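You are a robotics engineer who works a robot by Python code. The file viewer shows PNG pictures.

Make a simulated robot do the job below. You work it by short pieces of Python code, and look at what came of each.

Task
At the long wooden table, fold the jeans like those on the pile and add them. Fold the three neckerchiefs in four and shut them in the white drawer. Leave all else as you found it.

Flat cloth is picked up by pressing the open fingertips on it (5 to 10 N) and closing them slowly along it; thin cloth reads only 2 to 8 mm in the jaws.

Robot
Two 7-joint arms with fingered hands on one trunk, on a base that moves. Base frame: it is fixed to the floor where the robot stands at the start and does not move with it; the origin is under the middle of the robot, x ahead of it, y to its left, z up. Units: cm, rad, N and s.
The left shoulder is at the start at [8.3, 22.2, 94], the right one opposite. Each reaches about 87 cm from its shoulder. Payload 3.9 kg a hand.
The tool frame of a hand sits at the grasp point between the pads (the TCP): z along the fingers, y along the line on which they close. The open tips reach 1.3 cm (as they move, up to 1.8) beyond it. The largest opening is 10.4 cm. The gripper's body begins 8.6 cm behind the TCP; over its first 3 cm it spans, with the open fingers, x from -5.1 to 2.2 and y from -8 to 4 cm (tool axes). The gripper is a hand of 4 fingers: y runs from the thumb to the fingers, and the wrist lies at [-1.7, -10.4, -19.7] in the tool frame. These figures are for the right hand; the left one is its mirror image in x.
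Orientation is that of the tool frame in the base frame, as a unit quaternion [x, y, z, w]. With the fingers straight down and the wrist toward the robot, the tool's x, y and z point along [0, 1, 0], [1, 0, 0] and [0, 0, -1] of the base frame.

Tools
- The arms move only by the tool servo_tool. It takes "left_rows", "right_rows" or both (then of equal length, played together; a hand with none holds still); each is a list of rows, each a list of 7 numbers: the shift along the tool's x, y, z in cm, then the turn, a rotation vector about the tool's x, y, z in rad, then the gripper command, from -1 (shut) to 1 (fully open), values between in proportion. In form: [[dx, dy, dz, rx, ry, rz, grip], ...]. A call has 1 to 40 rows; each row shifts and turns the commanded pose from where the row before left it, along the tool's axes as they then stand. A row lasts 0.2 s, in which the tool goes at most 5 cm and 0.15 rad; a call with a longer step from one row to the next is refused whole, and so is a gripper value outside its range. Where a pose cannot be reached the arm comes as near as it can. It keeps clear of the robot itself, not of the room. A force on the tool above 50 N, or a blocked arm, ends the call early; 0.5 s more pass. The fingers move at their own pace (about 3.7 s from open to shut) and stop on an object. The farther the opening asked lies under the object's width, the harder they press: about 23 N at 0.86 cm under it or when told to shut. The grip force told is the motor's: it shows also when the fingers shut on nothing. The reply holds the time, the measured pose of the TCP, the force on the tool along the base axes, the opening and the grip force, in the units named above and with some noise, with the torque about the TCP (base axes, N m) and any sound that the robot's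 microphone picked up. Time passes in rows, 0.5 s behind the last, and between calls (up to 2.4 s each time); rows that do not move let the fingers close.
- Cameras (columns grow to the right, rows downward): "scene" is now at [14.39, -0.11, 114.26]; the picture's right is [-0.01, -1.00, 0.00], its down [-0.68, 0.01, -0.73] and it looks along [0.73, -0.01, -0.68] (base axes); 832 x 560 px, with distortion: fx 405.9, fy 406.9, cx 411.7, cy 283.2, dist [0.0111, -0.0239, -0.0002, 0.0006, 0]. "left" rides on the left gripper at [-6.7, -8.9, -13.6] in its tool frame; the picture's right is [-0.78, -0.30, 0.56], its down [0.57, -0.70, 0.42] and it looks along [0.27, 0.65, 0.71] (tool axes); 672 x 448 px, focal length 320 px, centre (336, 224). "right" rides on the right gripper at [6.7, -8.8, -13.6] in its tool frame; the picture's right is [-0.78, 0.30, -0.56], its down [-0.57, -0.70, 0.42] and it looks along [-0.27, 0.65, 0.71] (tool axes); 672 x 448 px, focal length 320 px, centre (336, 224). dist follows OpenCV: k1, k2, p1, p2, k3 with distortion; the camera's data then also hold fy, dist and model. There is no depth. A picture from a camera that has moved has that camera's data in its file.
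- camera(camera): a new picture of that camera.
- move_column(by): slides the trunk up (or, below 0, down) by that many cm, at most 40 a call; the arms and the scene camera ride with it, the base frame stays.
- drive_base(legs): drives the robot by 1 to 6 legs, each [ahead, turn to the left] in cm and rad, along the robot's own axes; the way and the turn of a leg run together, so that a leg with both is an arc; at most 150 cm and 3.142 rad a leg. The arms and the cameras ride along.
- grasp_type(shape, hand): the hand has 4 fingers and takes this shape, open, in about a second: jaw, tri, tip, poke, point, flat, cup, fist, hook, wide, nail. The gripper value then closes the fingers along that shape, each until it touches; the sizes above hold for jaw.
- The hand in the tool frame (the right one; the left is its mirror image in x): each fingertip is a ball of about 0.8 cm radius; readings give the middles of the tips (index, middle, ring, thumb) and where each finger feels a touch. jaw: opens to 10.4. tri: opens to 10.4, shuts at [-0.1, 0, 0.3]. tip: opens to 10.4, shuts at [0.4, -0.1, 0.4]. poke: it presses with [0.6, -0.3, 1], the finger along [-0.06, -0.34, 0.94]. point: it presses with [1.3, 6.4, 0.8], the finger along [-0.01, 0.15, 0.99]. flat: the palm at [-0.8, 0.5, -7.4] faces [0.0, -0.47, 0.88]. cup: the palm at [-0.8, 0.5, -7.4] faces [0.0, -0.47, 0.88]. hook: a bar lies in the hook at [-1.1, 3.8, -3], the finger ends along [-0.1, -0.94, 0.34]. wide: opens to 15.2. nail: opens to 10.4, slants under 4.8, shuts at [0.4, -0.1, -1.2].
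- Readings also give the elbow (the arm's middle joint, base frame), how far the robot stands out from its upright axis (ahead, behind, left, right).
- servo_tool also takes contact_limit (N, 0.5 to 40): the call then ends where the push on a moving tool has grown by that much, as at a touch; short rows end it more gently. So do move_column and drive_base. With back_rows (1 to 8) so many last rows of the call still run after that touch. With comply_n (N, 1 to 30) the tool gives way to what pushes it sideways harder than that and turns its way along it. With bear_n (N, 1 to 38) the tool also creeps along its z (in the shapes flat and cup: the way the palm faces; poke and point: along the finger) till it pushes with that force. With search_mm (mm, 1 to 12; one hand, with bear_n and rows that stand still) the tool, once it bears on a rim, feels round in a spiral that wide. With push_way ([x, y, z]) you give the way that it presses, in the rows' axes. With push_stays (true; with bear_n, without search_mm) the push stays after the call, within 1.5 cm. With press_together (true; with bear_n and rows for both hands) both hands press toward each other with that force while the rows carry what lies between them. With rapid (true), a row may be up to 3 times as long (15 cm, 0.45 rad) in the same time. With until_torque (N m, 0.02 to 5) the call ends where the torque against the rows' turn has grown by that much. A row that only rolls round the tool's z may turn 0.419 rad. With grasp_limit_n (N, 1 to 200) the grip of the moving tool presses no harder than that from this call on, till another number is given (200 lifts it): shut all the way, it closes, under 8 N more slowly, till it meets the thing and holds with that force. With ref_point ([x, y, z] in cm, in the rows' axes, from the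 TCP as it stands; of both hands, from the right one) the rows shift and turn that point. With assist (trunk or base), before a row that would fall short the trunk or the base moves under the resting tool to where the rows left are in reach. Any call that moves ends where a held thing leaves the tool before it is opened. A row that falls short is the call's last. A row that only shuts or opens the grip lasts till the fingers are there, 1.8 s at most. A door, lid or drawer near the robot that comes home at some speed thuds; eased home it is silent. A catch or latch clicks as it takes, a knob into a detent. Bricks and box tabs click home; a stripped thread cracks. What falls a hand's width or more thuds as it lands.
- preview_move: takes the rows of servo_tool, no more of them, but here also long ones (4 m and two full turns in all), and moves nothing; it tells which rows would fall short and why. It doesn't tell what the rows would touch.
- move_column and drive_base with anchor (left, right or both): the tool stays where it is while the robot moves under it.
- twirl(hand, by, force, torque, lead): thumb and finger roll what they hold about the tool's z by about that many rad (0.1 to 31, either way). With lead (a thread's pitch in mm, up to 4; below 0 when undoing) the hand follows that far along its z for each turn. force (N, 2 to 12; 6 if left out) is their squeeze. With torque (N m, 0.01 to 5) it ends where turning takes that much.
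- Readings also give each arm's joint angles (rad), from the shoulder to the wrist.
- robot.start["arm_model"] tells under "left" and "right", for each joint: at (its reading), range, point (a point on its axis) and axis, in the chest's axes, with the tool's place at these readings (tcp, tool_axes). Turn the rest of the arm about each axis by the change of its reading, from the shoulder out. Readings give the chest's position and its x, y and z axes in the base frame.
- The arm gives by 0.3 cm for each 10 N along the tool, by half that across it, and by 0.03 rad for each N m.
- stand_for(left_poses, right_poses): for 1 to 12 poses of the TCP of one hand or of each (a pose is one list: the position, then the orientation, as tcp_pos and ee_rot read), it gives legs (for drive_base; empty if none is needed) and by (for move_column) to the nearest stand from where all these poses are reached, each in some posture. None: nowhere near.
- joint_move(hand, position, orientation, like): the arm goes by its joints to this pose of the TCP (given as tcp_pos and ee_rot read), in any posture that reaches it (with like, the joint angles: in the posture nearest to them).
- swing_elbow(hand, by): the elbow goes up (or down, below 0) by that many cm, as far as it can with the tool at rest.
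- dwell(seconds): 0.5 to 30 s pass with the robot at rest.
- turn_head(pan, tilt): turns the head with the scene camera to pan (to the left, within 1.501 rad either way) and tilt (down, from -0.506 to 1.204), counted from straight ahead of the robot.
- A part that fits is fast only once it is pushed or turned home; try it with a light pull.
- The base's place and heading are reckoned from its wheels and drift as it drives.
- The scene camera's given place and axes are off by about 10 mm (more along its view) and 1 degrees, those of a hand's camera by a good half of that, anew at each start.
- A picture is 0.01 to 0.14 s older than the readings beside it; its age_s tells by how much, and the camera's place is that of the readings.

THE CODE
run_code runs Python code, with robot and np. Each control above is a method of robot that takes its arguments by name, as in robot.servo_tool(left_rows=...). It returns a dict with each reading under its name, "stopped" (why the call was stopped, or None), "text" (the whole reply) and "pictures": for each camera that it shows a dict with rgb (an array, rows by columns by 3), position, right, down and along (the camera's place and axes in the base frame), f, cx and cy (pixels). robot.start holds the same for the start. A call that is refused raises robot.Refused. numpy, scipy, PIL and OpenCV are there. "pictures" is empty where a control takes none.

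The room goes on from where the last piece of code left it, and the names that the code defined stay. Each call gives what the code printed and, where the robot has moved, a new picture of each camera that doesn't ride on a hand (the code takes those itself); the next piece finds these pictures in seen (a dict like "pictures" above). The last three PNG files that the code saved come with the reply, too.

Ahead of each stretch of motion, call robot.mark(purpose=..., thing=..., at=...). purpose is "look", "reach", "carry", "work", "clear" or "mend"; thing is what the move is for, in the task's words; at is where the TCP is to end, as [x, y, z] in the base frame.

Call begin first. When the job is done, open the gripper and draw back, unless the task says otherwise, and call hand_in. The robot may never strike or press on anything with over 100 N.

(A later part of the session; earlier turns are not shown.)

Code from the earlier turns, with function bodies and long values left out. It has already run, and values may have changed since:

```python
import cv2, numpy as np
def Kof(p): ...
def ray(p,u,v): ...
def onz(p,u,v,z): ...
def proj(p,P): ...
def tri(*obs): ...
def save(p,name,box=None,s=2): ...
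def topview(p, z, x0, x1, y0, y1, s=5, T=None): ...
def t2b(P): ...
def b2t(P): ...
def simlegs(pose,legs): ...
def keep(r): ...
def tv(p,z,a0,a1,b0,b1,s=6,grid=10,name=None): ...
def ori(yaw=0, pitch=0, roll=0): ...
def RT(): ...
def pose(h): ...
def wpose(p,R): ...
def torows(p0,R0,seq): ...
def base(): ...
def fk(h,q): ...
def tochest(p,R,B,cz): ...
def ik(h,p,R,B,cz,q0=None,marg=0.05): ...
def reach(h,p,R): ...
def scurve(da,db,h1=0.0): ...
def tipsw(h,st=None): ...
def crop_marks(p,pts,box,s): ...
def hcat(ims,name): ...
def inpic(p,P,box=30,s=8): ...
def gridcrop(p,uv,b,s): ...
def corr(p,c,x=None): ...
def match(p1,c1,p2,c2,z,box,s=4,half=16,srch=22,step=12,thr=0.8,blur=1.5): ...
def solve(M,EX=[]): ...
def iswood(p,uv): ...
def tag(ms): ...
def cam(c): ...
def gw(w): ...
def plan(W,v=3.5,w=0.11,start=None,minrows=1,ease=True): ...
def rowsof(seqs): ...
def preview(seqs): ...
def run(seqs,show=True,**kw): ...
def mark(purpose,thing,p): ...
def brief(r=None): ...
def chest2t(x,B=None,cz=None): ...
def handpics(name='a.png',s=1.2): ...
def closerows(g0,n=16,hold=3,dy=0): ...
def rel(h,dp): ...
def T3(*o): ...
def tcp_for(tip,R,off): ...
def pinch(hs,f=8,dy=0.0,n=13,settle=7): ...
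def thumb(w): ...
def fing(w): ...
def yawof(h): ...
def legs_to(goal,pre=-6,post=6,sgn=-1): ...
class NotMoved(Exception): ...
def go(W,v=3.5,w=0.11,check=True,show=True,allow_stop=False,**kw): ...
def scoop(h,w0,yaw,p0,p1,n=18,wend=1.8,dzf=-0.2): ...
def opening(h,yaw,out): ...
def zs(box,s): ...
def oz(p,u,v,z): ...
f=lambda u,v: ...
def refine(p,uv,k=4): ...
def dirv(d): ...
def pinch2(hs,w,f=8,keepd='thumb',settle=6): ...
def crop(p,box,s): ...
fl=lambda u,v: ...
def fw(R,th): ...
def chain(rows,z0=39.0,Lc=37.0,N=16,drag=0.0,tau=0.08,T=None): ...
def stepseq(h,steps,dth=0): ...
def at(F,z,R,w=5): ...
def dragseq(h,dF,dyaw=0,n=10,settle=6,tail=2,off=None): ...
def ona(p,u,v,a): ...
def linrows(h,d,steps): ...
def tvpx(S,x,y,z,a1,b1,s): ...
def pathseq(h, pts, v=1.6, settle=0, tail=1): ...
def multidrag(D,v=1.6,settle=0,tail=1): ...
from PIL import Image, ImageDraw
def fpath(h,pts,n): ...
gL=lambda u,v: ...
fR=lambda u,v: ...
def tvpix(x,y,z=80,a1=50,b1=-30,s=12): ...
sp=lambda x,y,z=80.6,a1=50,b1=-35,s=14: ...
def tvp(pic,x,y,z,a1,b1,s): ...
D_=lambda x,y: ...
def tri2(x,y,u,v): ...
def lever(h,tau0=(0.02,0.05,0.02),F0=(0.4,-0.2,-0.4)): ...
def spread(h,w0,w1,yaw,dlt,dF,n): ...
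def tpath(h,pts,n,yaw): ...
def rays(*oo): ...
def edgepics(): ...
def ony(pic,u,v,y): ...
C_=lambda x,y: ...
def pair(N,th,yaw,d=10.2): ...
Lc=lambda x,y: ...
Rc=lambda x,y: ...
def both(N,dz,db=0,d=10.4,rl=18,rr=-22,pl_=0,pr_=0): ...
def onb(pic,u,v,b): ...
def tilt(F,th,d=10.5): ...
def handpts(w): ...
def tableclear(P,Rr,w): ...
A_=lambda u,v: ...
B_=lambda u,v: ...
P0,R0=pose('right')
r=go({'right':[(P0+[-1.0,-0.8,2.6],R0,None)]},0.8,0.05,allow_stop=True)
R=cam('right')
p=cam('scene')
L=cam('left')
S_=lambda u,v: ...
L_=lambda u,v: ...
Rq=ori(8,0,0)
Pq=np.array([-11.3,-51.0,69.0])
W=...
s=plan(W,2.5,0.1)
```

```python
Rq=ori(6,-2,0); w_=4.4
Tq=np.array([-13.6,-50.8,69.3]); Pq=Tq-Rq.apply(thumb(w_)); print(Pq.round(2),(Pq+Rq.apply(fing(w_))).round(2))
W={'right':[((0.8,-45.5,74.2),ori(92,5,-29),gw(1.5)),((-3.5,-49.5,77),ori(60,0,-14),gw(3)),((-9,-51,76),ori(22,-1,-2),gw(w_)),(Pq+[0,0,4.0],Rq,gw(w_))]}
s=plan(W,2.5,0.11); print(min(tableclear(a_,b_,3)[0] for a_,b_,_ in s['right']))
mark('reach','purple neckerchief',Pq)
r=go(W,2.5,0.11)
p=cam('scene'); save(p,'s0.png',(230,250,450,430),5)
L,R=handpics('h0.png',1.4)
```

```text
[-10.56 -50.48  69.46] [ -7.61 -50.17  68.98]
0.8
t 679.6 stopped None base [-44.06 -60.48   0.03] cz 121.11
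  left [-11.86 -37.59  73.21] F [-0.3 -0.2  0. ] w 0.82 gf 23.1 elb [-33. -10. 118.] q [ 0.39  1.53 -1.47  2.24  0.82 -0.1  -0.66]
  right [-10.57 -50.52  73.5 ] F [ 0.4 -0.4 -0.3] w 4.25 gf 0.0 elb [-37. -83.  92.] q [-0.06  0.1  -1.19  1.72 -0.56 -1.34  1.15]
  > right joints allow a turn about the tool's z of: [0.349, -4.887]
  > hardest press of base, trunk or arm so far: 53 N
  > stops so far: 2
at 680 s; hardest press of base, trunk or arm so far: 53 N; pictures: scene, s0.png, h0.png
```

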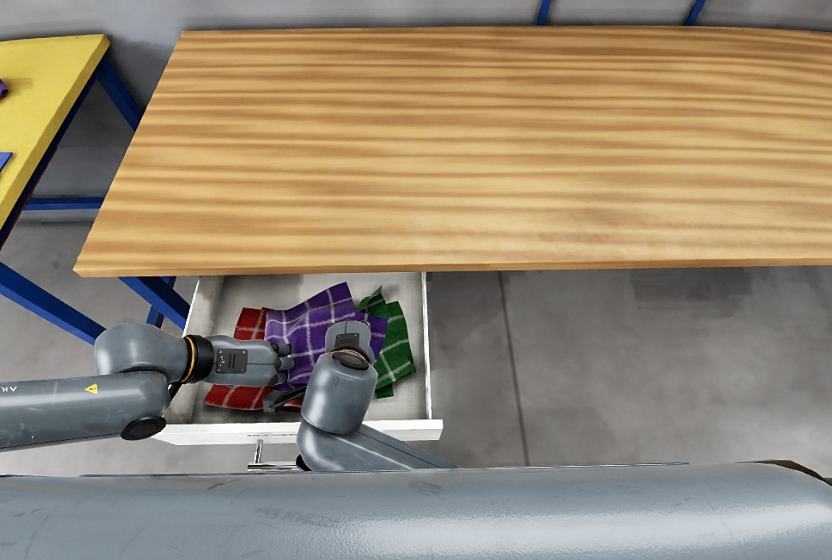

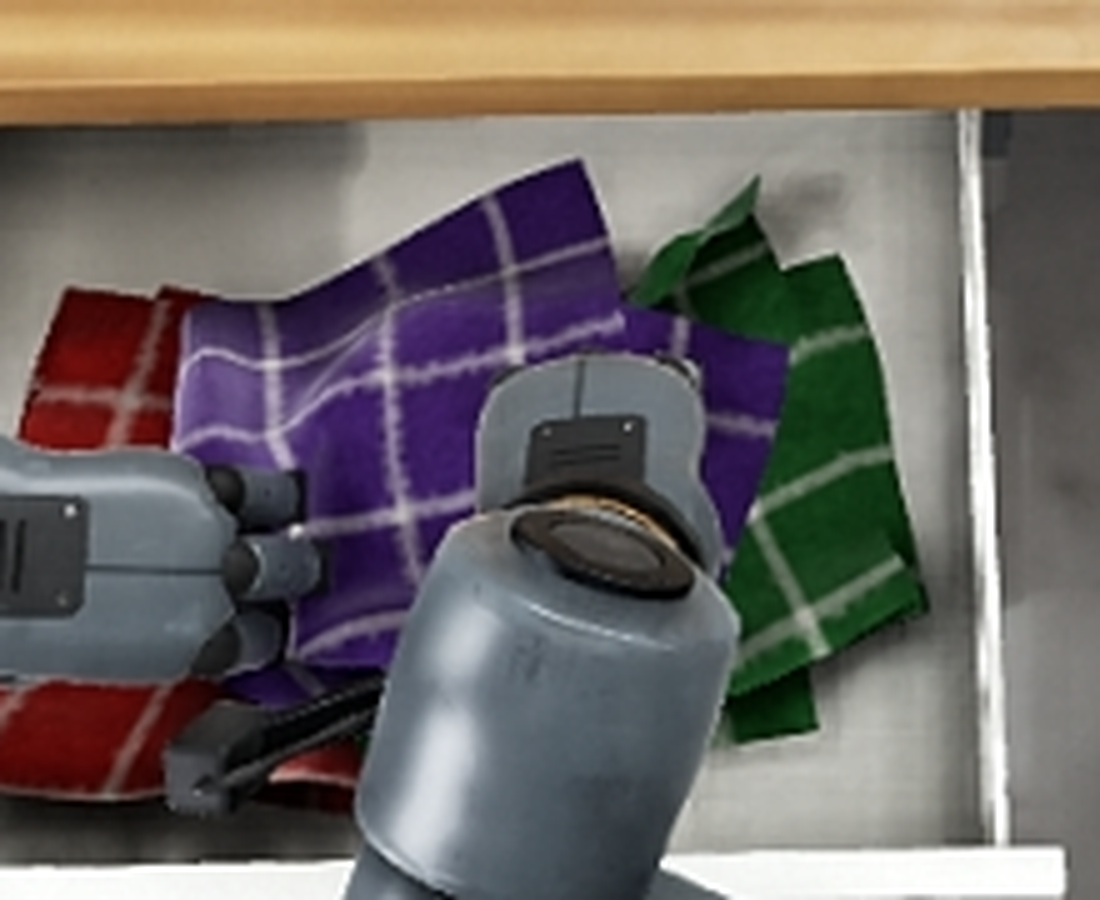

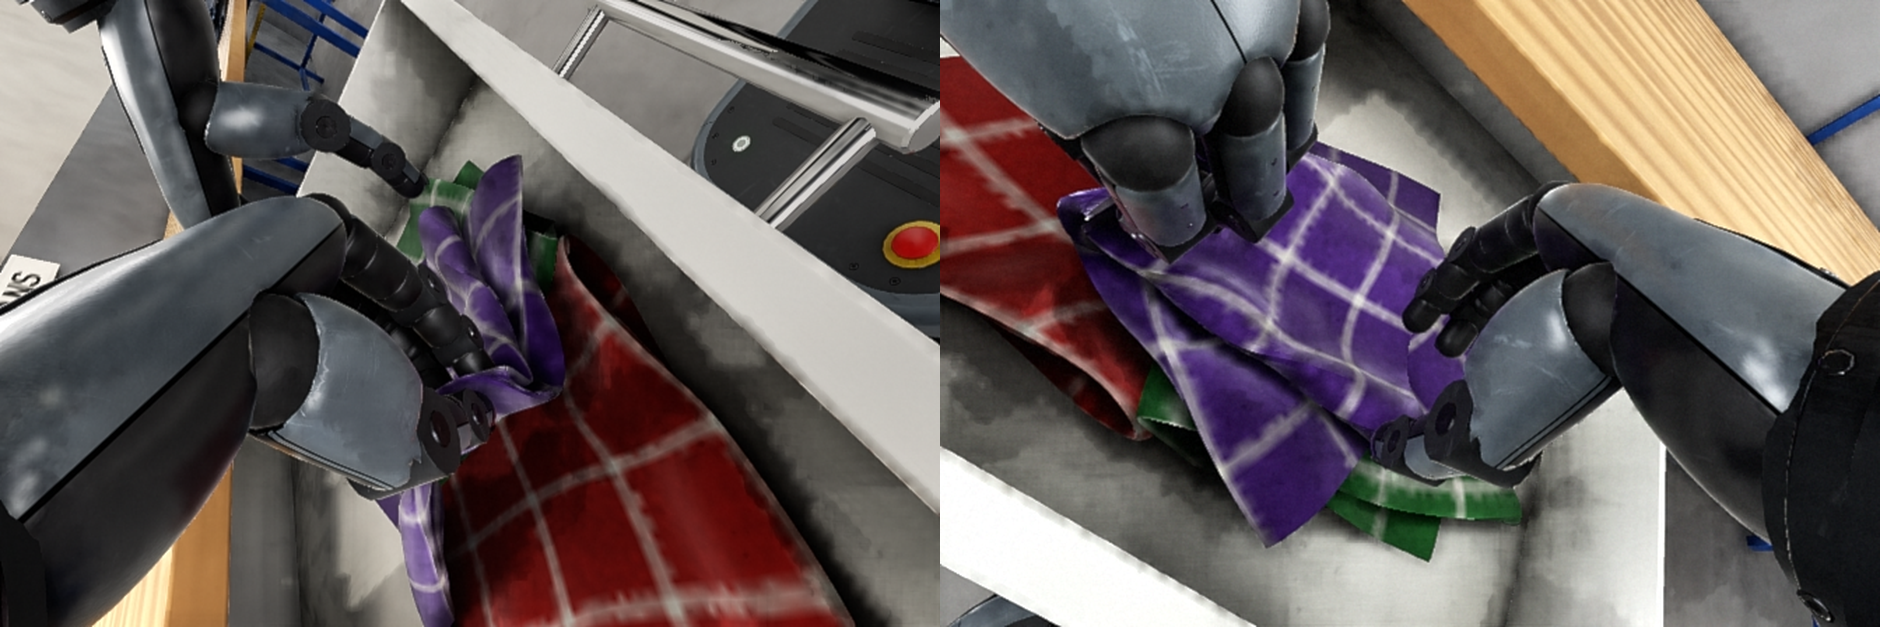

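```python
Pq=Pq+[0,0.3,0]
r=go({'right':[(Pq,Rq,None)]},0.8,0.05,contact_limit=4)
L=cam('left'); R=cam('right')
hcat([Image.fromarray(L['rgb']).crop((230,70,440,310)).resize((840,960),Image.LANCZOS),Image.fromarray(R['rgb']).crop((180,170,420,410)).resize((960,960),Image.LANCZOS)],'h0.png')
```

```text
t 681.7 stopped None base [-44.06 -60.48   0.03] cz 121.11
  left [-11.85 -37.59  73.21] F [-0.3 -0.3  0. ] w 0.82 gf 22.9 elb [-33. -10. 118.] q [ 0.39  1.53 -1.47  2.24  0.82 -0.1  -0.66]
  right [-10.54 -50.12  69.48] F [ 0.3 -0.5 -0.4] w 4.25 gf 0.1 elb [-37. -83.  92.] q [-0.05  0.09 -1.19  1.59 -0.58 -1.24  1.22]
  > right joints allow a turn about the tool's z of: [0.349, -4.189]
  > hardest press of base, trunk or arm so far: 53 N
  > stops so far: 2
at 682 s; hardest press of base, trunk or arm so far: 53 N; pictures: scene, h0.png
```

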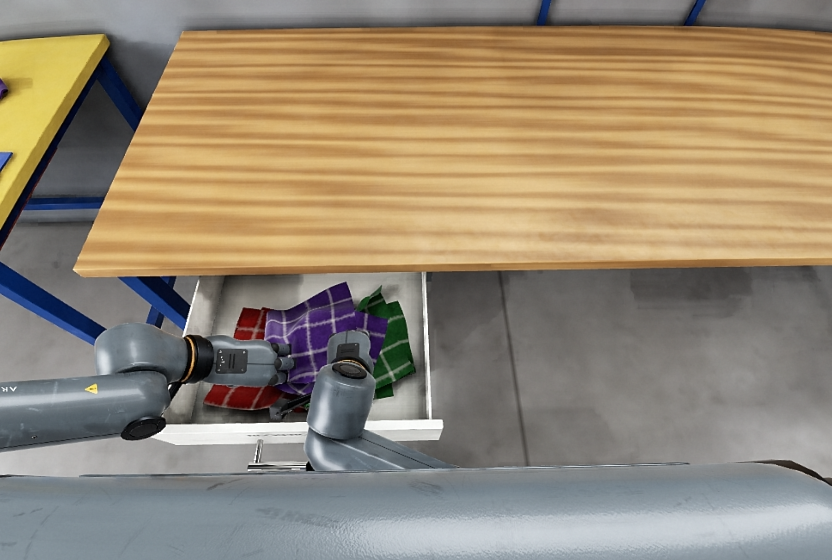

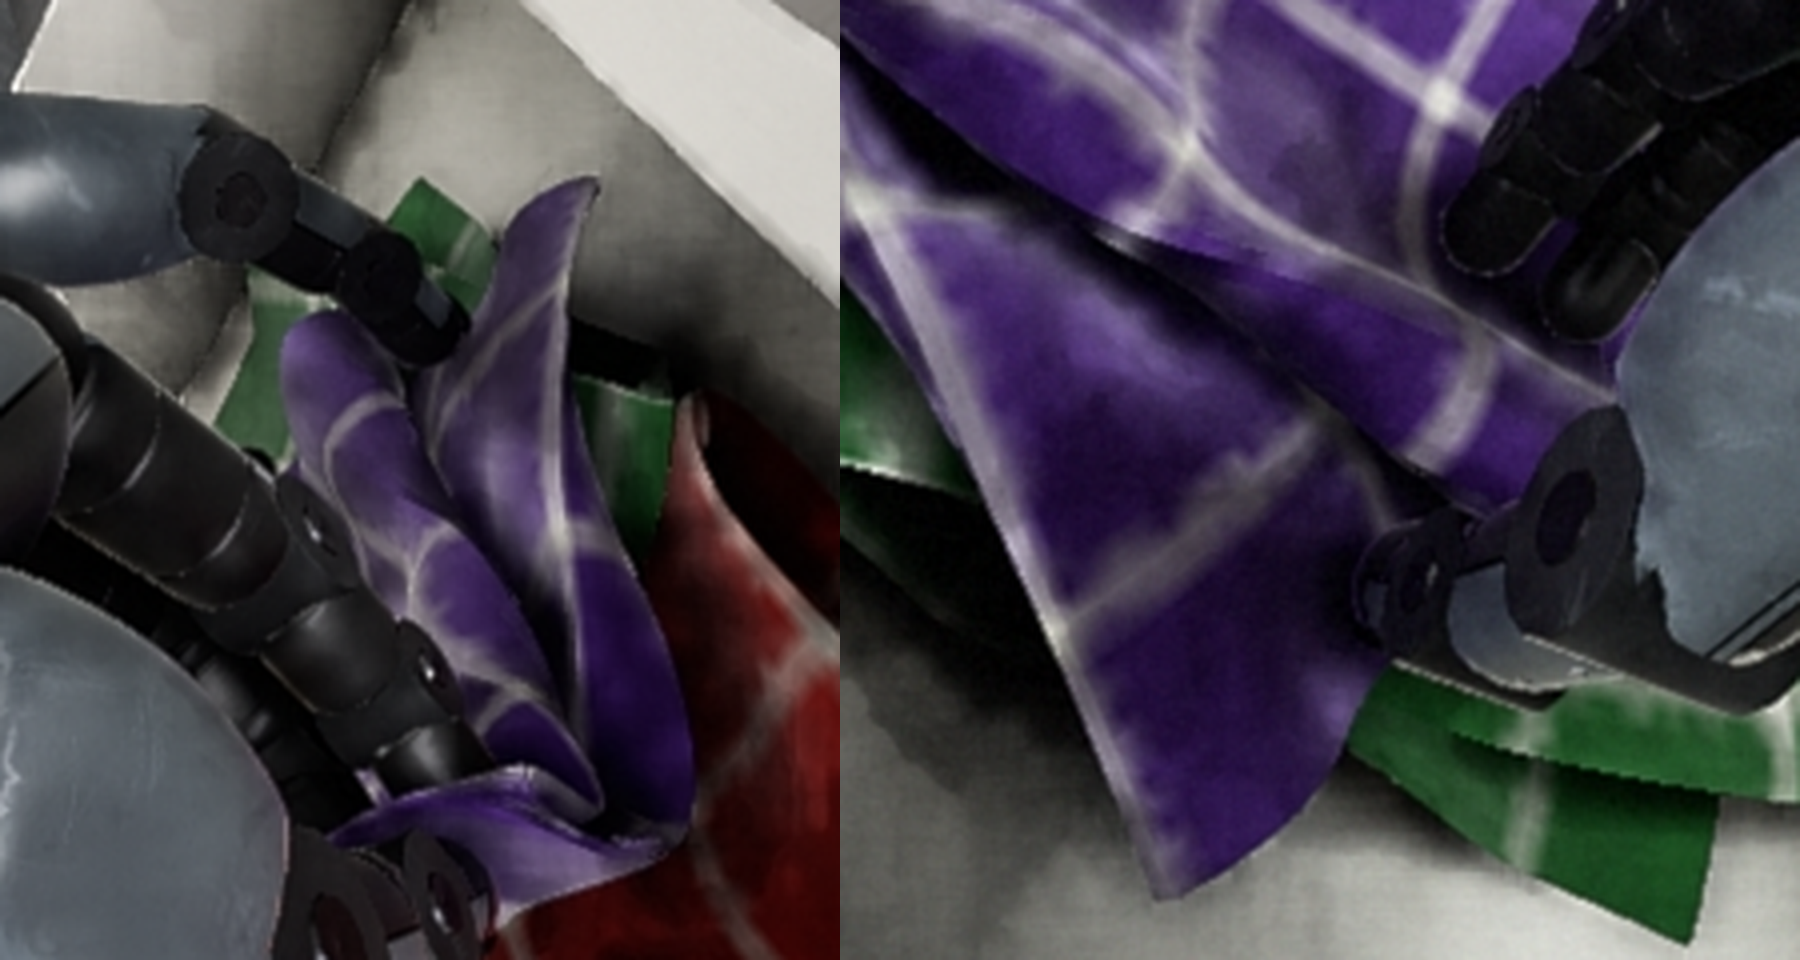

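```python
P0,R0=pose('right')
mark('work','purple neckerchief',P0+[-1.4,-0.1,-0.25])
n=10; s=[]
for i in range(1,n+1):
    t=i/n; s.append((P0+np.array([-1.4*t,-0.1*t,-0.25*min(1,2*t)]),R0,gw(4.3*(1-t))))
s+=[s[-1]]*3
r=run({'right':s})
L=cam('left'); R=cam('right')
hcat([Image.fromarray(L['rgb']).crop((230,70,440,310)).resize((840,960),Image.LANCZOS),Image.fromarray(R['rgb']).crop((180,170,420,410)).resize((960,960),Image.LANCZOS)],'h0.png')
```

```text
t 684.5 stopped None base [-44.06 -60.48   0.03] cz 121.11
  left [-11.86 -37.6   73.21] F [-0.4 -0.6  0. ] w 0.85 gf 23.1 elb [-33. -10. 118.] q [ 0.39  1.53 -1.47  2.24  0.82 -0.1  -0.66]
  right [-11.93 -50.26  69.23] F [1.  0.3 0.6] w 0.68 gf 23.4 elb [-38. -83.  92.] q [-0.08  0.11 -1.22  1.6  -0.61 -1.24  1.24]
  > left_mean force: [-0.17, -0.59, -0.08]
  > right_mean force: [0.72, 0.69, 0.43]
  > right joints allow a turn about the tool's z of: [0.349, -4.014]
  > hardest press of base, trunk or arm so far: 53 N
  > stops so far: 2
at 685 s; hardest press of base, trunk or arm so far: 53 N; pictures: scene, h0.png
```

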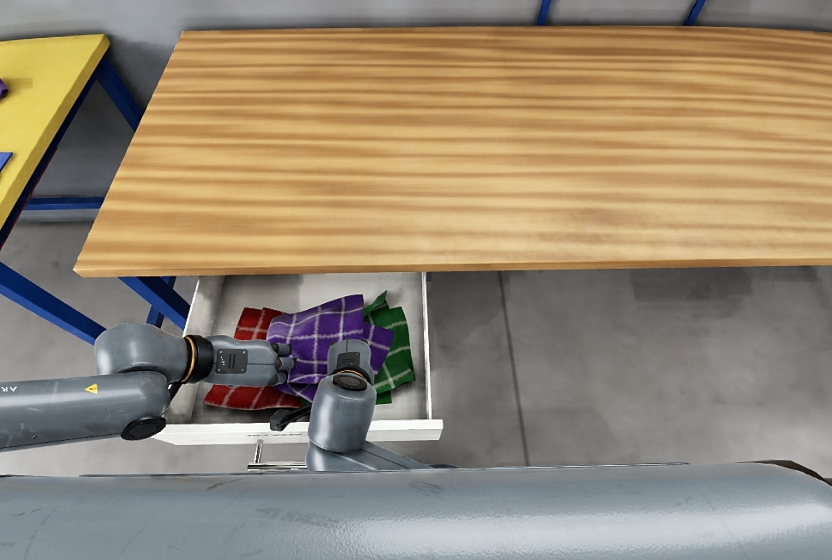

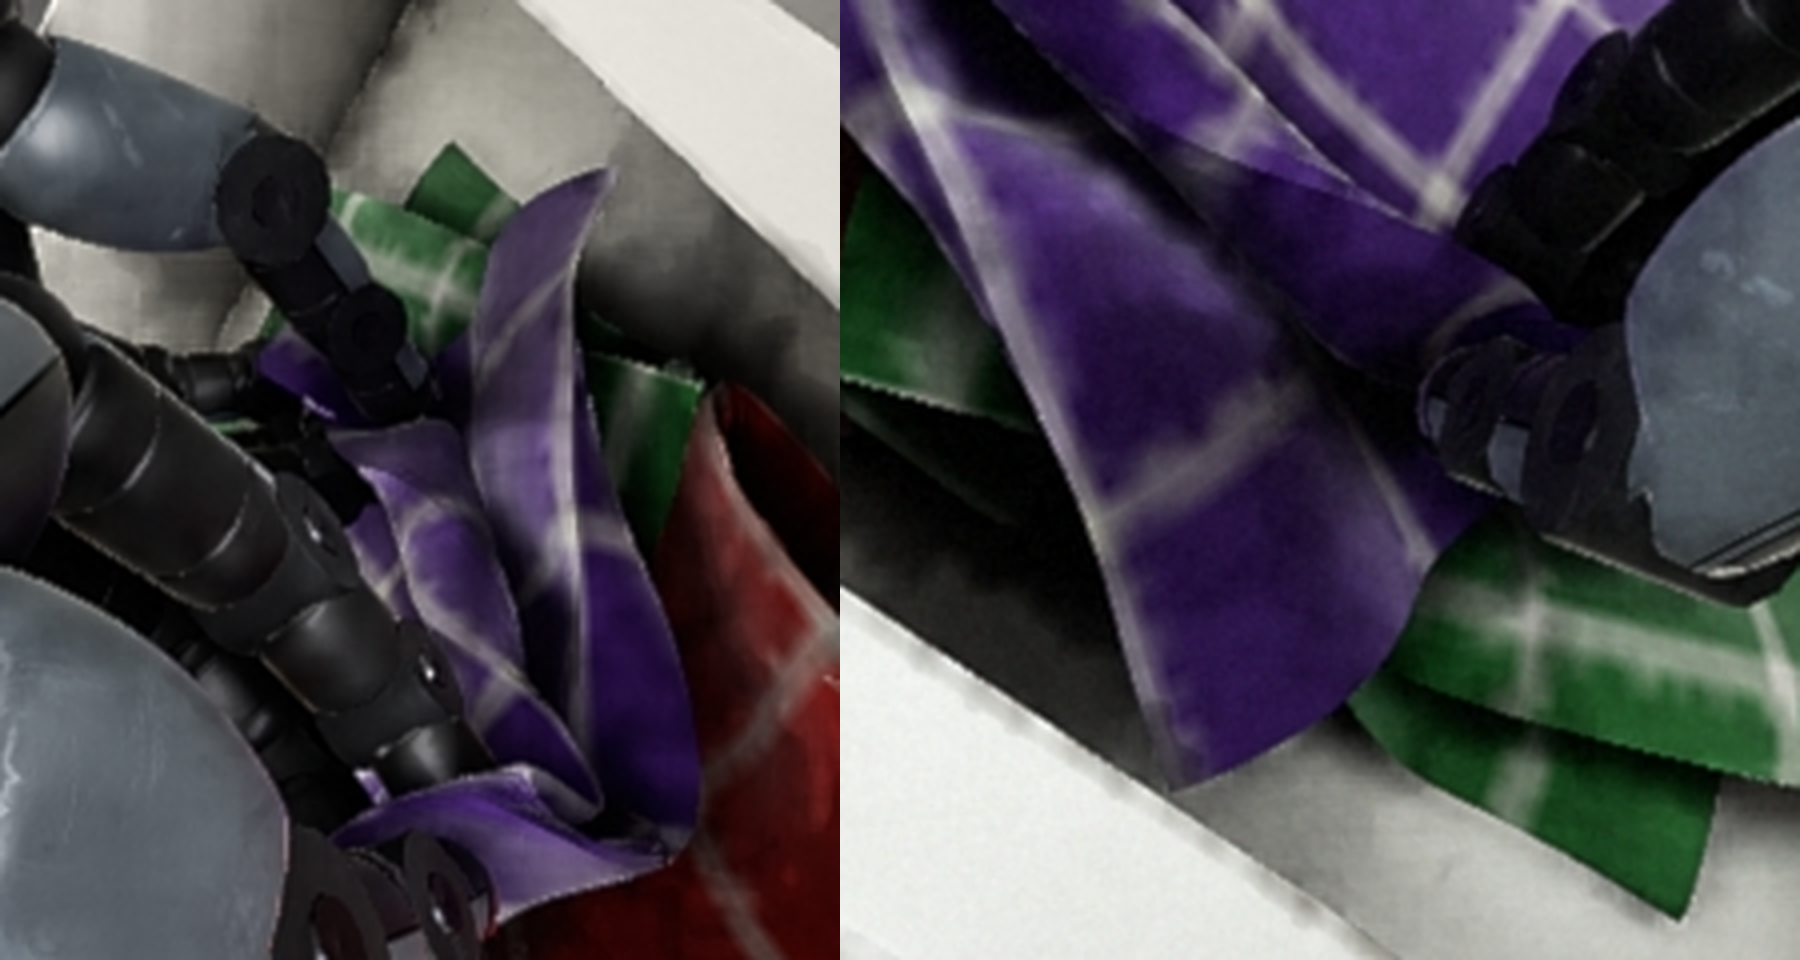

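```python
p0=cam('scene')
P0,R0=pose('right')
P1=P0+[-1.3,0.3,2.4]; R1=ori(3,-8,0)
mark('work','purple neckerchief',P1)
r=go({'right':[(P0+[-0.2,0,1.4],R0,None),(P1,R1,None)]},0.8,0.05,allow_stop=True)
L=cam('left'); R=cam('right'); p=cam('scene')
hcat([Image.fromarray(L['rgb']).crop((230,70,440,310)).resize((840,960),Image.LANCZOS),Image.fromarray(R['rgb']).crop((80,70,460,448)).resize((960,960),Image.LANCZOS)],'h0.png')
hcat([tv(q,69,-22,10,-64,-30,22,5) for q in(p0,p)],'t0.png')
```

```text
t 686.0 stopped None base [-44.06 -60.48   0.03] cz 121.11
  left [-11.87 -37.59  73.21] F [-0.5 -0.3  0.1] w 0.85 gf 22.6 elb [-33. -10. 118.] q [ 0.39  1.53 -1.47  2.24  0.82 -0.1  -0.66]
  right [-13.22 -49.98  71.61] F [ 0.6 -0.2 -0.6] w 0.4 gf 23.2 elb [-38. -82.  92.] q [-0.1   0.06 -1.2   1.68 -0.53 -1.38  1.19]
  > right joints allow a turn about the tool's z of: [0.349, -4.712]
  > hardest press of base, trunk or arm so far: 53 N
  > stops so far: 2
at 686 s; hardest press of base, trunk or arm so far: 53 N; pictures: scene, h0.png, t0.png
```

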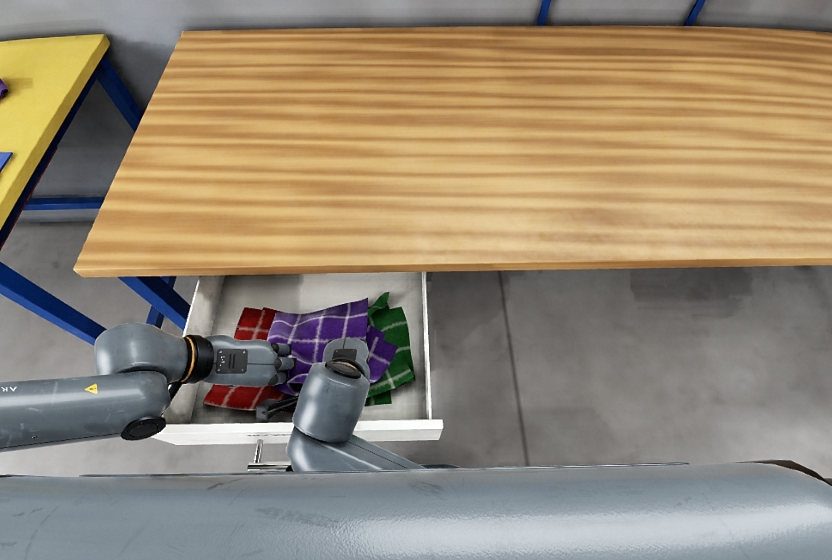

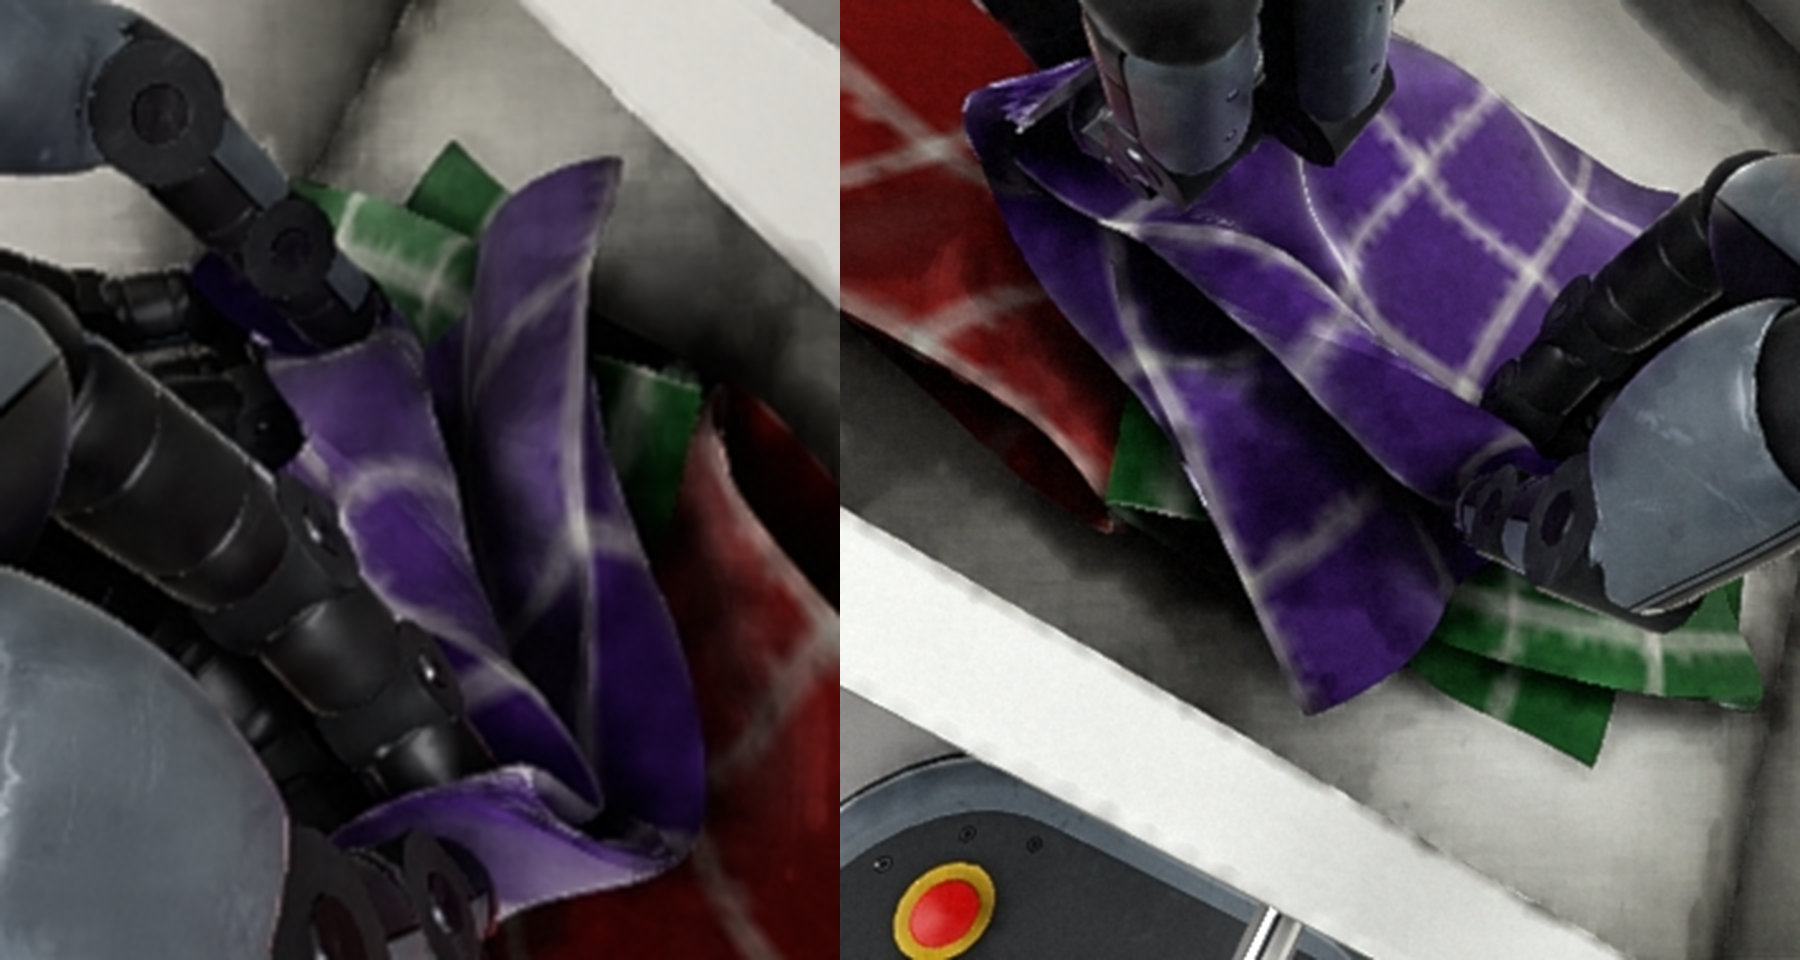

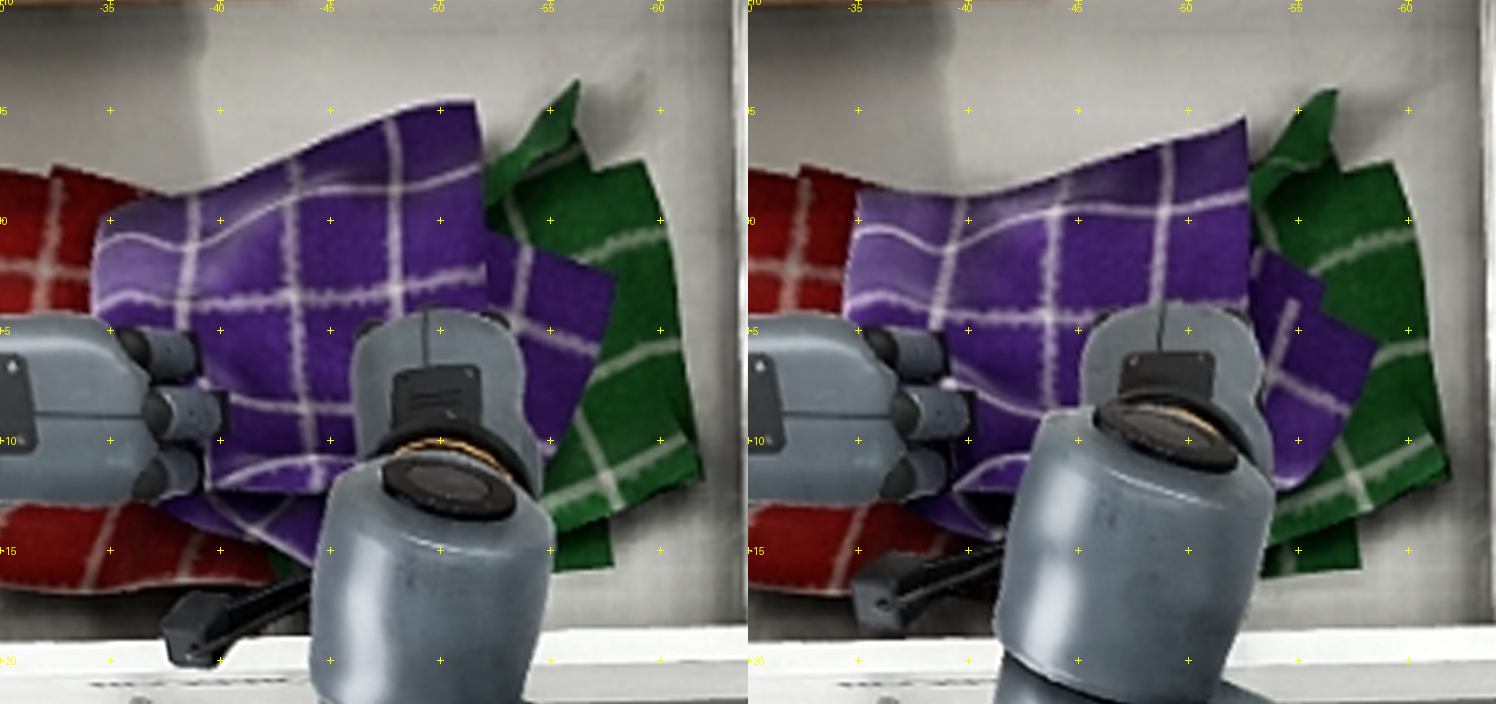

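```python
save(p,'s0.png',(340,280,425,405),9)
def bright(q,box,s,name,g=0.55):
    im=Image.fromarray((255*(q['rgb']/255.)**g).astype(np.uint8)).crop(box); im=im.resize((int(im.width*s),int(im.height*s)),Image.LANCZOS); im.save(name)
bright(R,(200,190,400,370),6,'r0.png'); bright(L,(240,100,400,260),6,'l0.png')
```

```text
at 686 s; hardest press of base, trunk or arm so far: 53 N; pictures: s0.png, r0.png, l0.png
```

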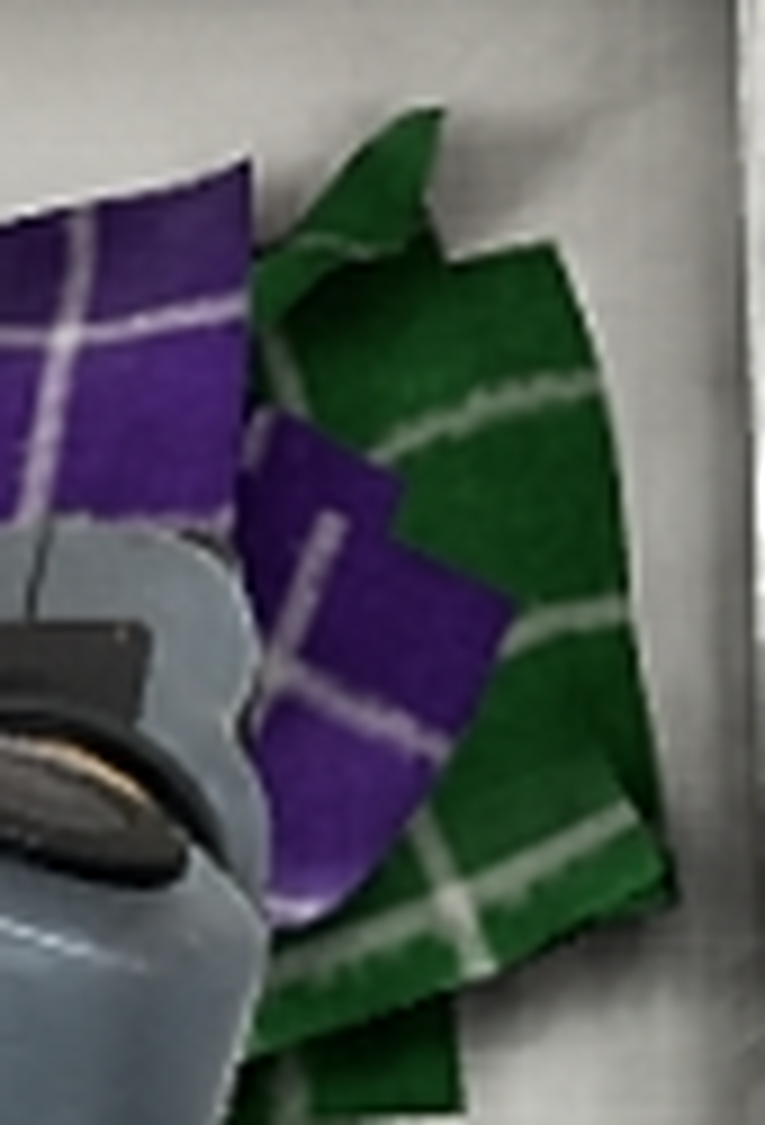

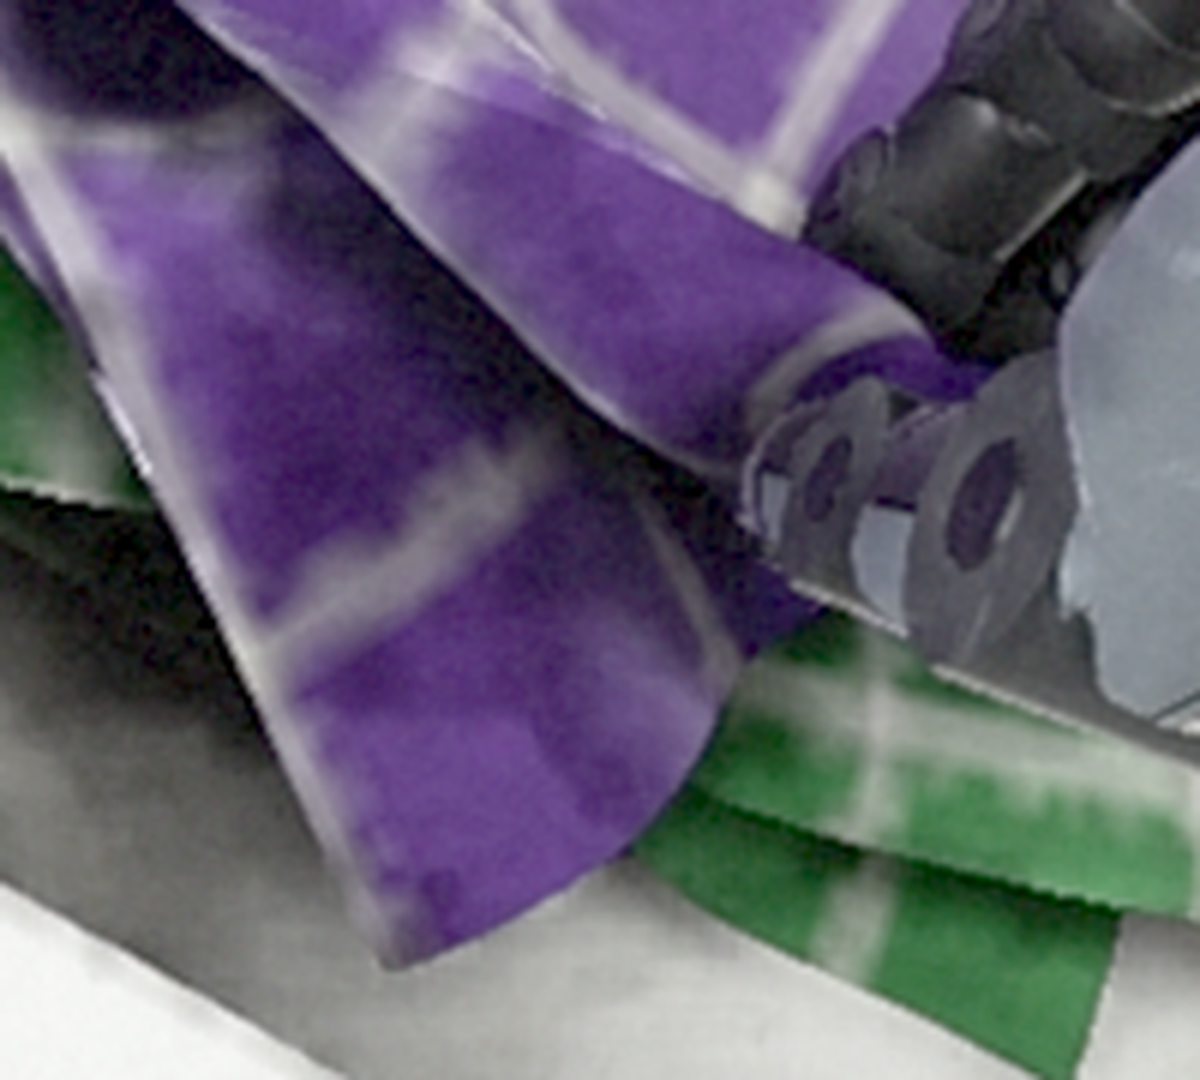

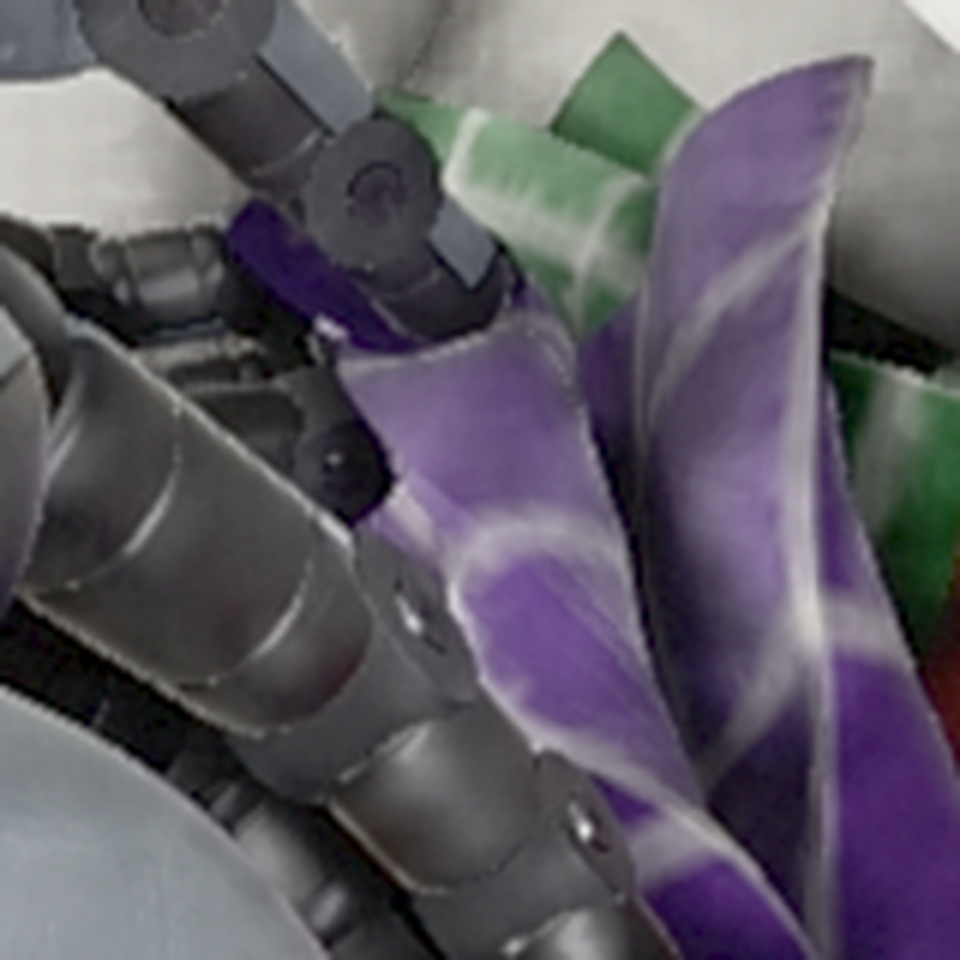

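```python
p0=p
P1=np.array([-15.0,-49.3,72.2]); R1=ori(0,-13,0)
mark('work','purple neckerchief',P1)
r=go({'right':[(P1,R1,None)]},0.7,0.05,allow_stop=True)
L=cam('left'); R=cam('right'); p=cam('scene')
hcat([Image.fromarray(L['rgb']).crop((230,70,440,310)).resize((840,960),Image.LANCZOS),Image.fromarray(R['rgb']).crop((80,70,460,448)).resize((960,960),Image.LANCZOS)],'h0.png')
hcat([tv(q,69,-22,10,-64,-30,22,5) for q in(p0,p)],'t0.png')
```

```text
t 687.2 stopped None base [-44.06 -60.48   0.03] cz 121.11
  left [-11.87 -37.59  73.21] F [-0.4 -0.2 -0.1] w 0.85 gf 23.0 elb [-33. -10. 118.] q [ 0.39  1.53 -1.47  2.24  0.82 -0.1  -0.66]
  right [-14.97 -49.3   72.18] F [ 0.5 -0.1 -0.7] w 0.4 gf 22.5 elb [-39. -80.  92.] q [-0.12  0.   -1.19  1.68 -0.49 -1.47  1.17]
  > right joints allow a turn about the tool's z of: [0.175, -4.712]
  > hardest press of base, trunk or arm so far: 53 N
  > stops so far: 2
at 687 s; hardest press of base, trunk or arm so far: 53 N; pictures: scene, h0.png, t0.png
```

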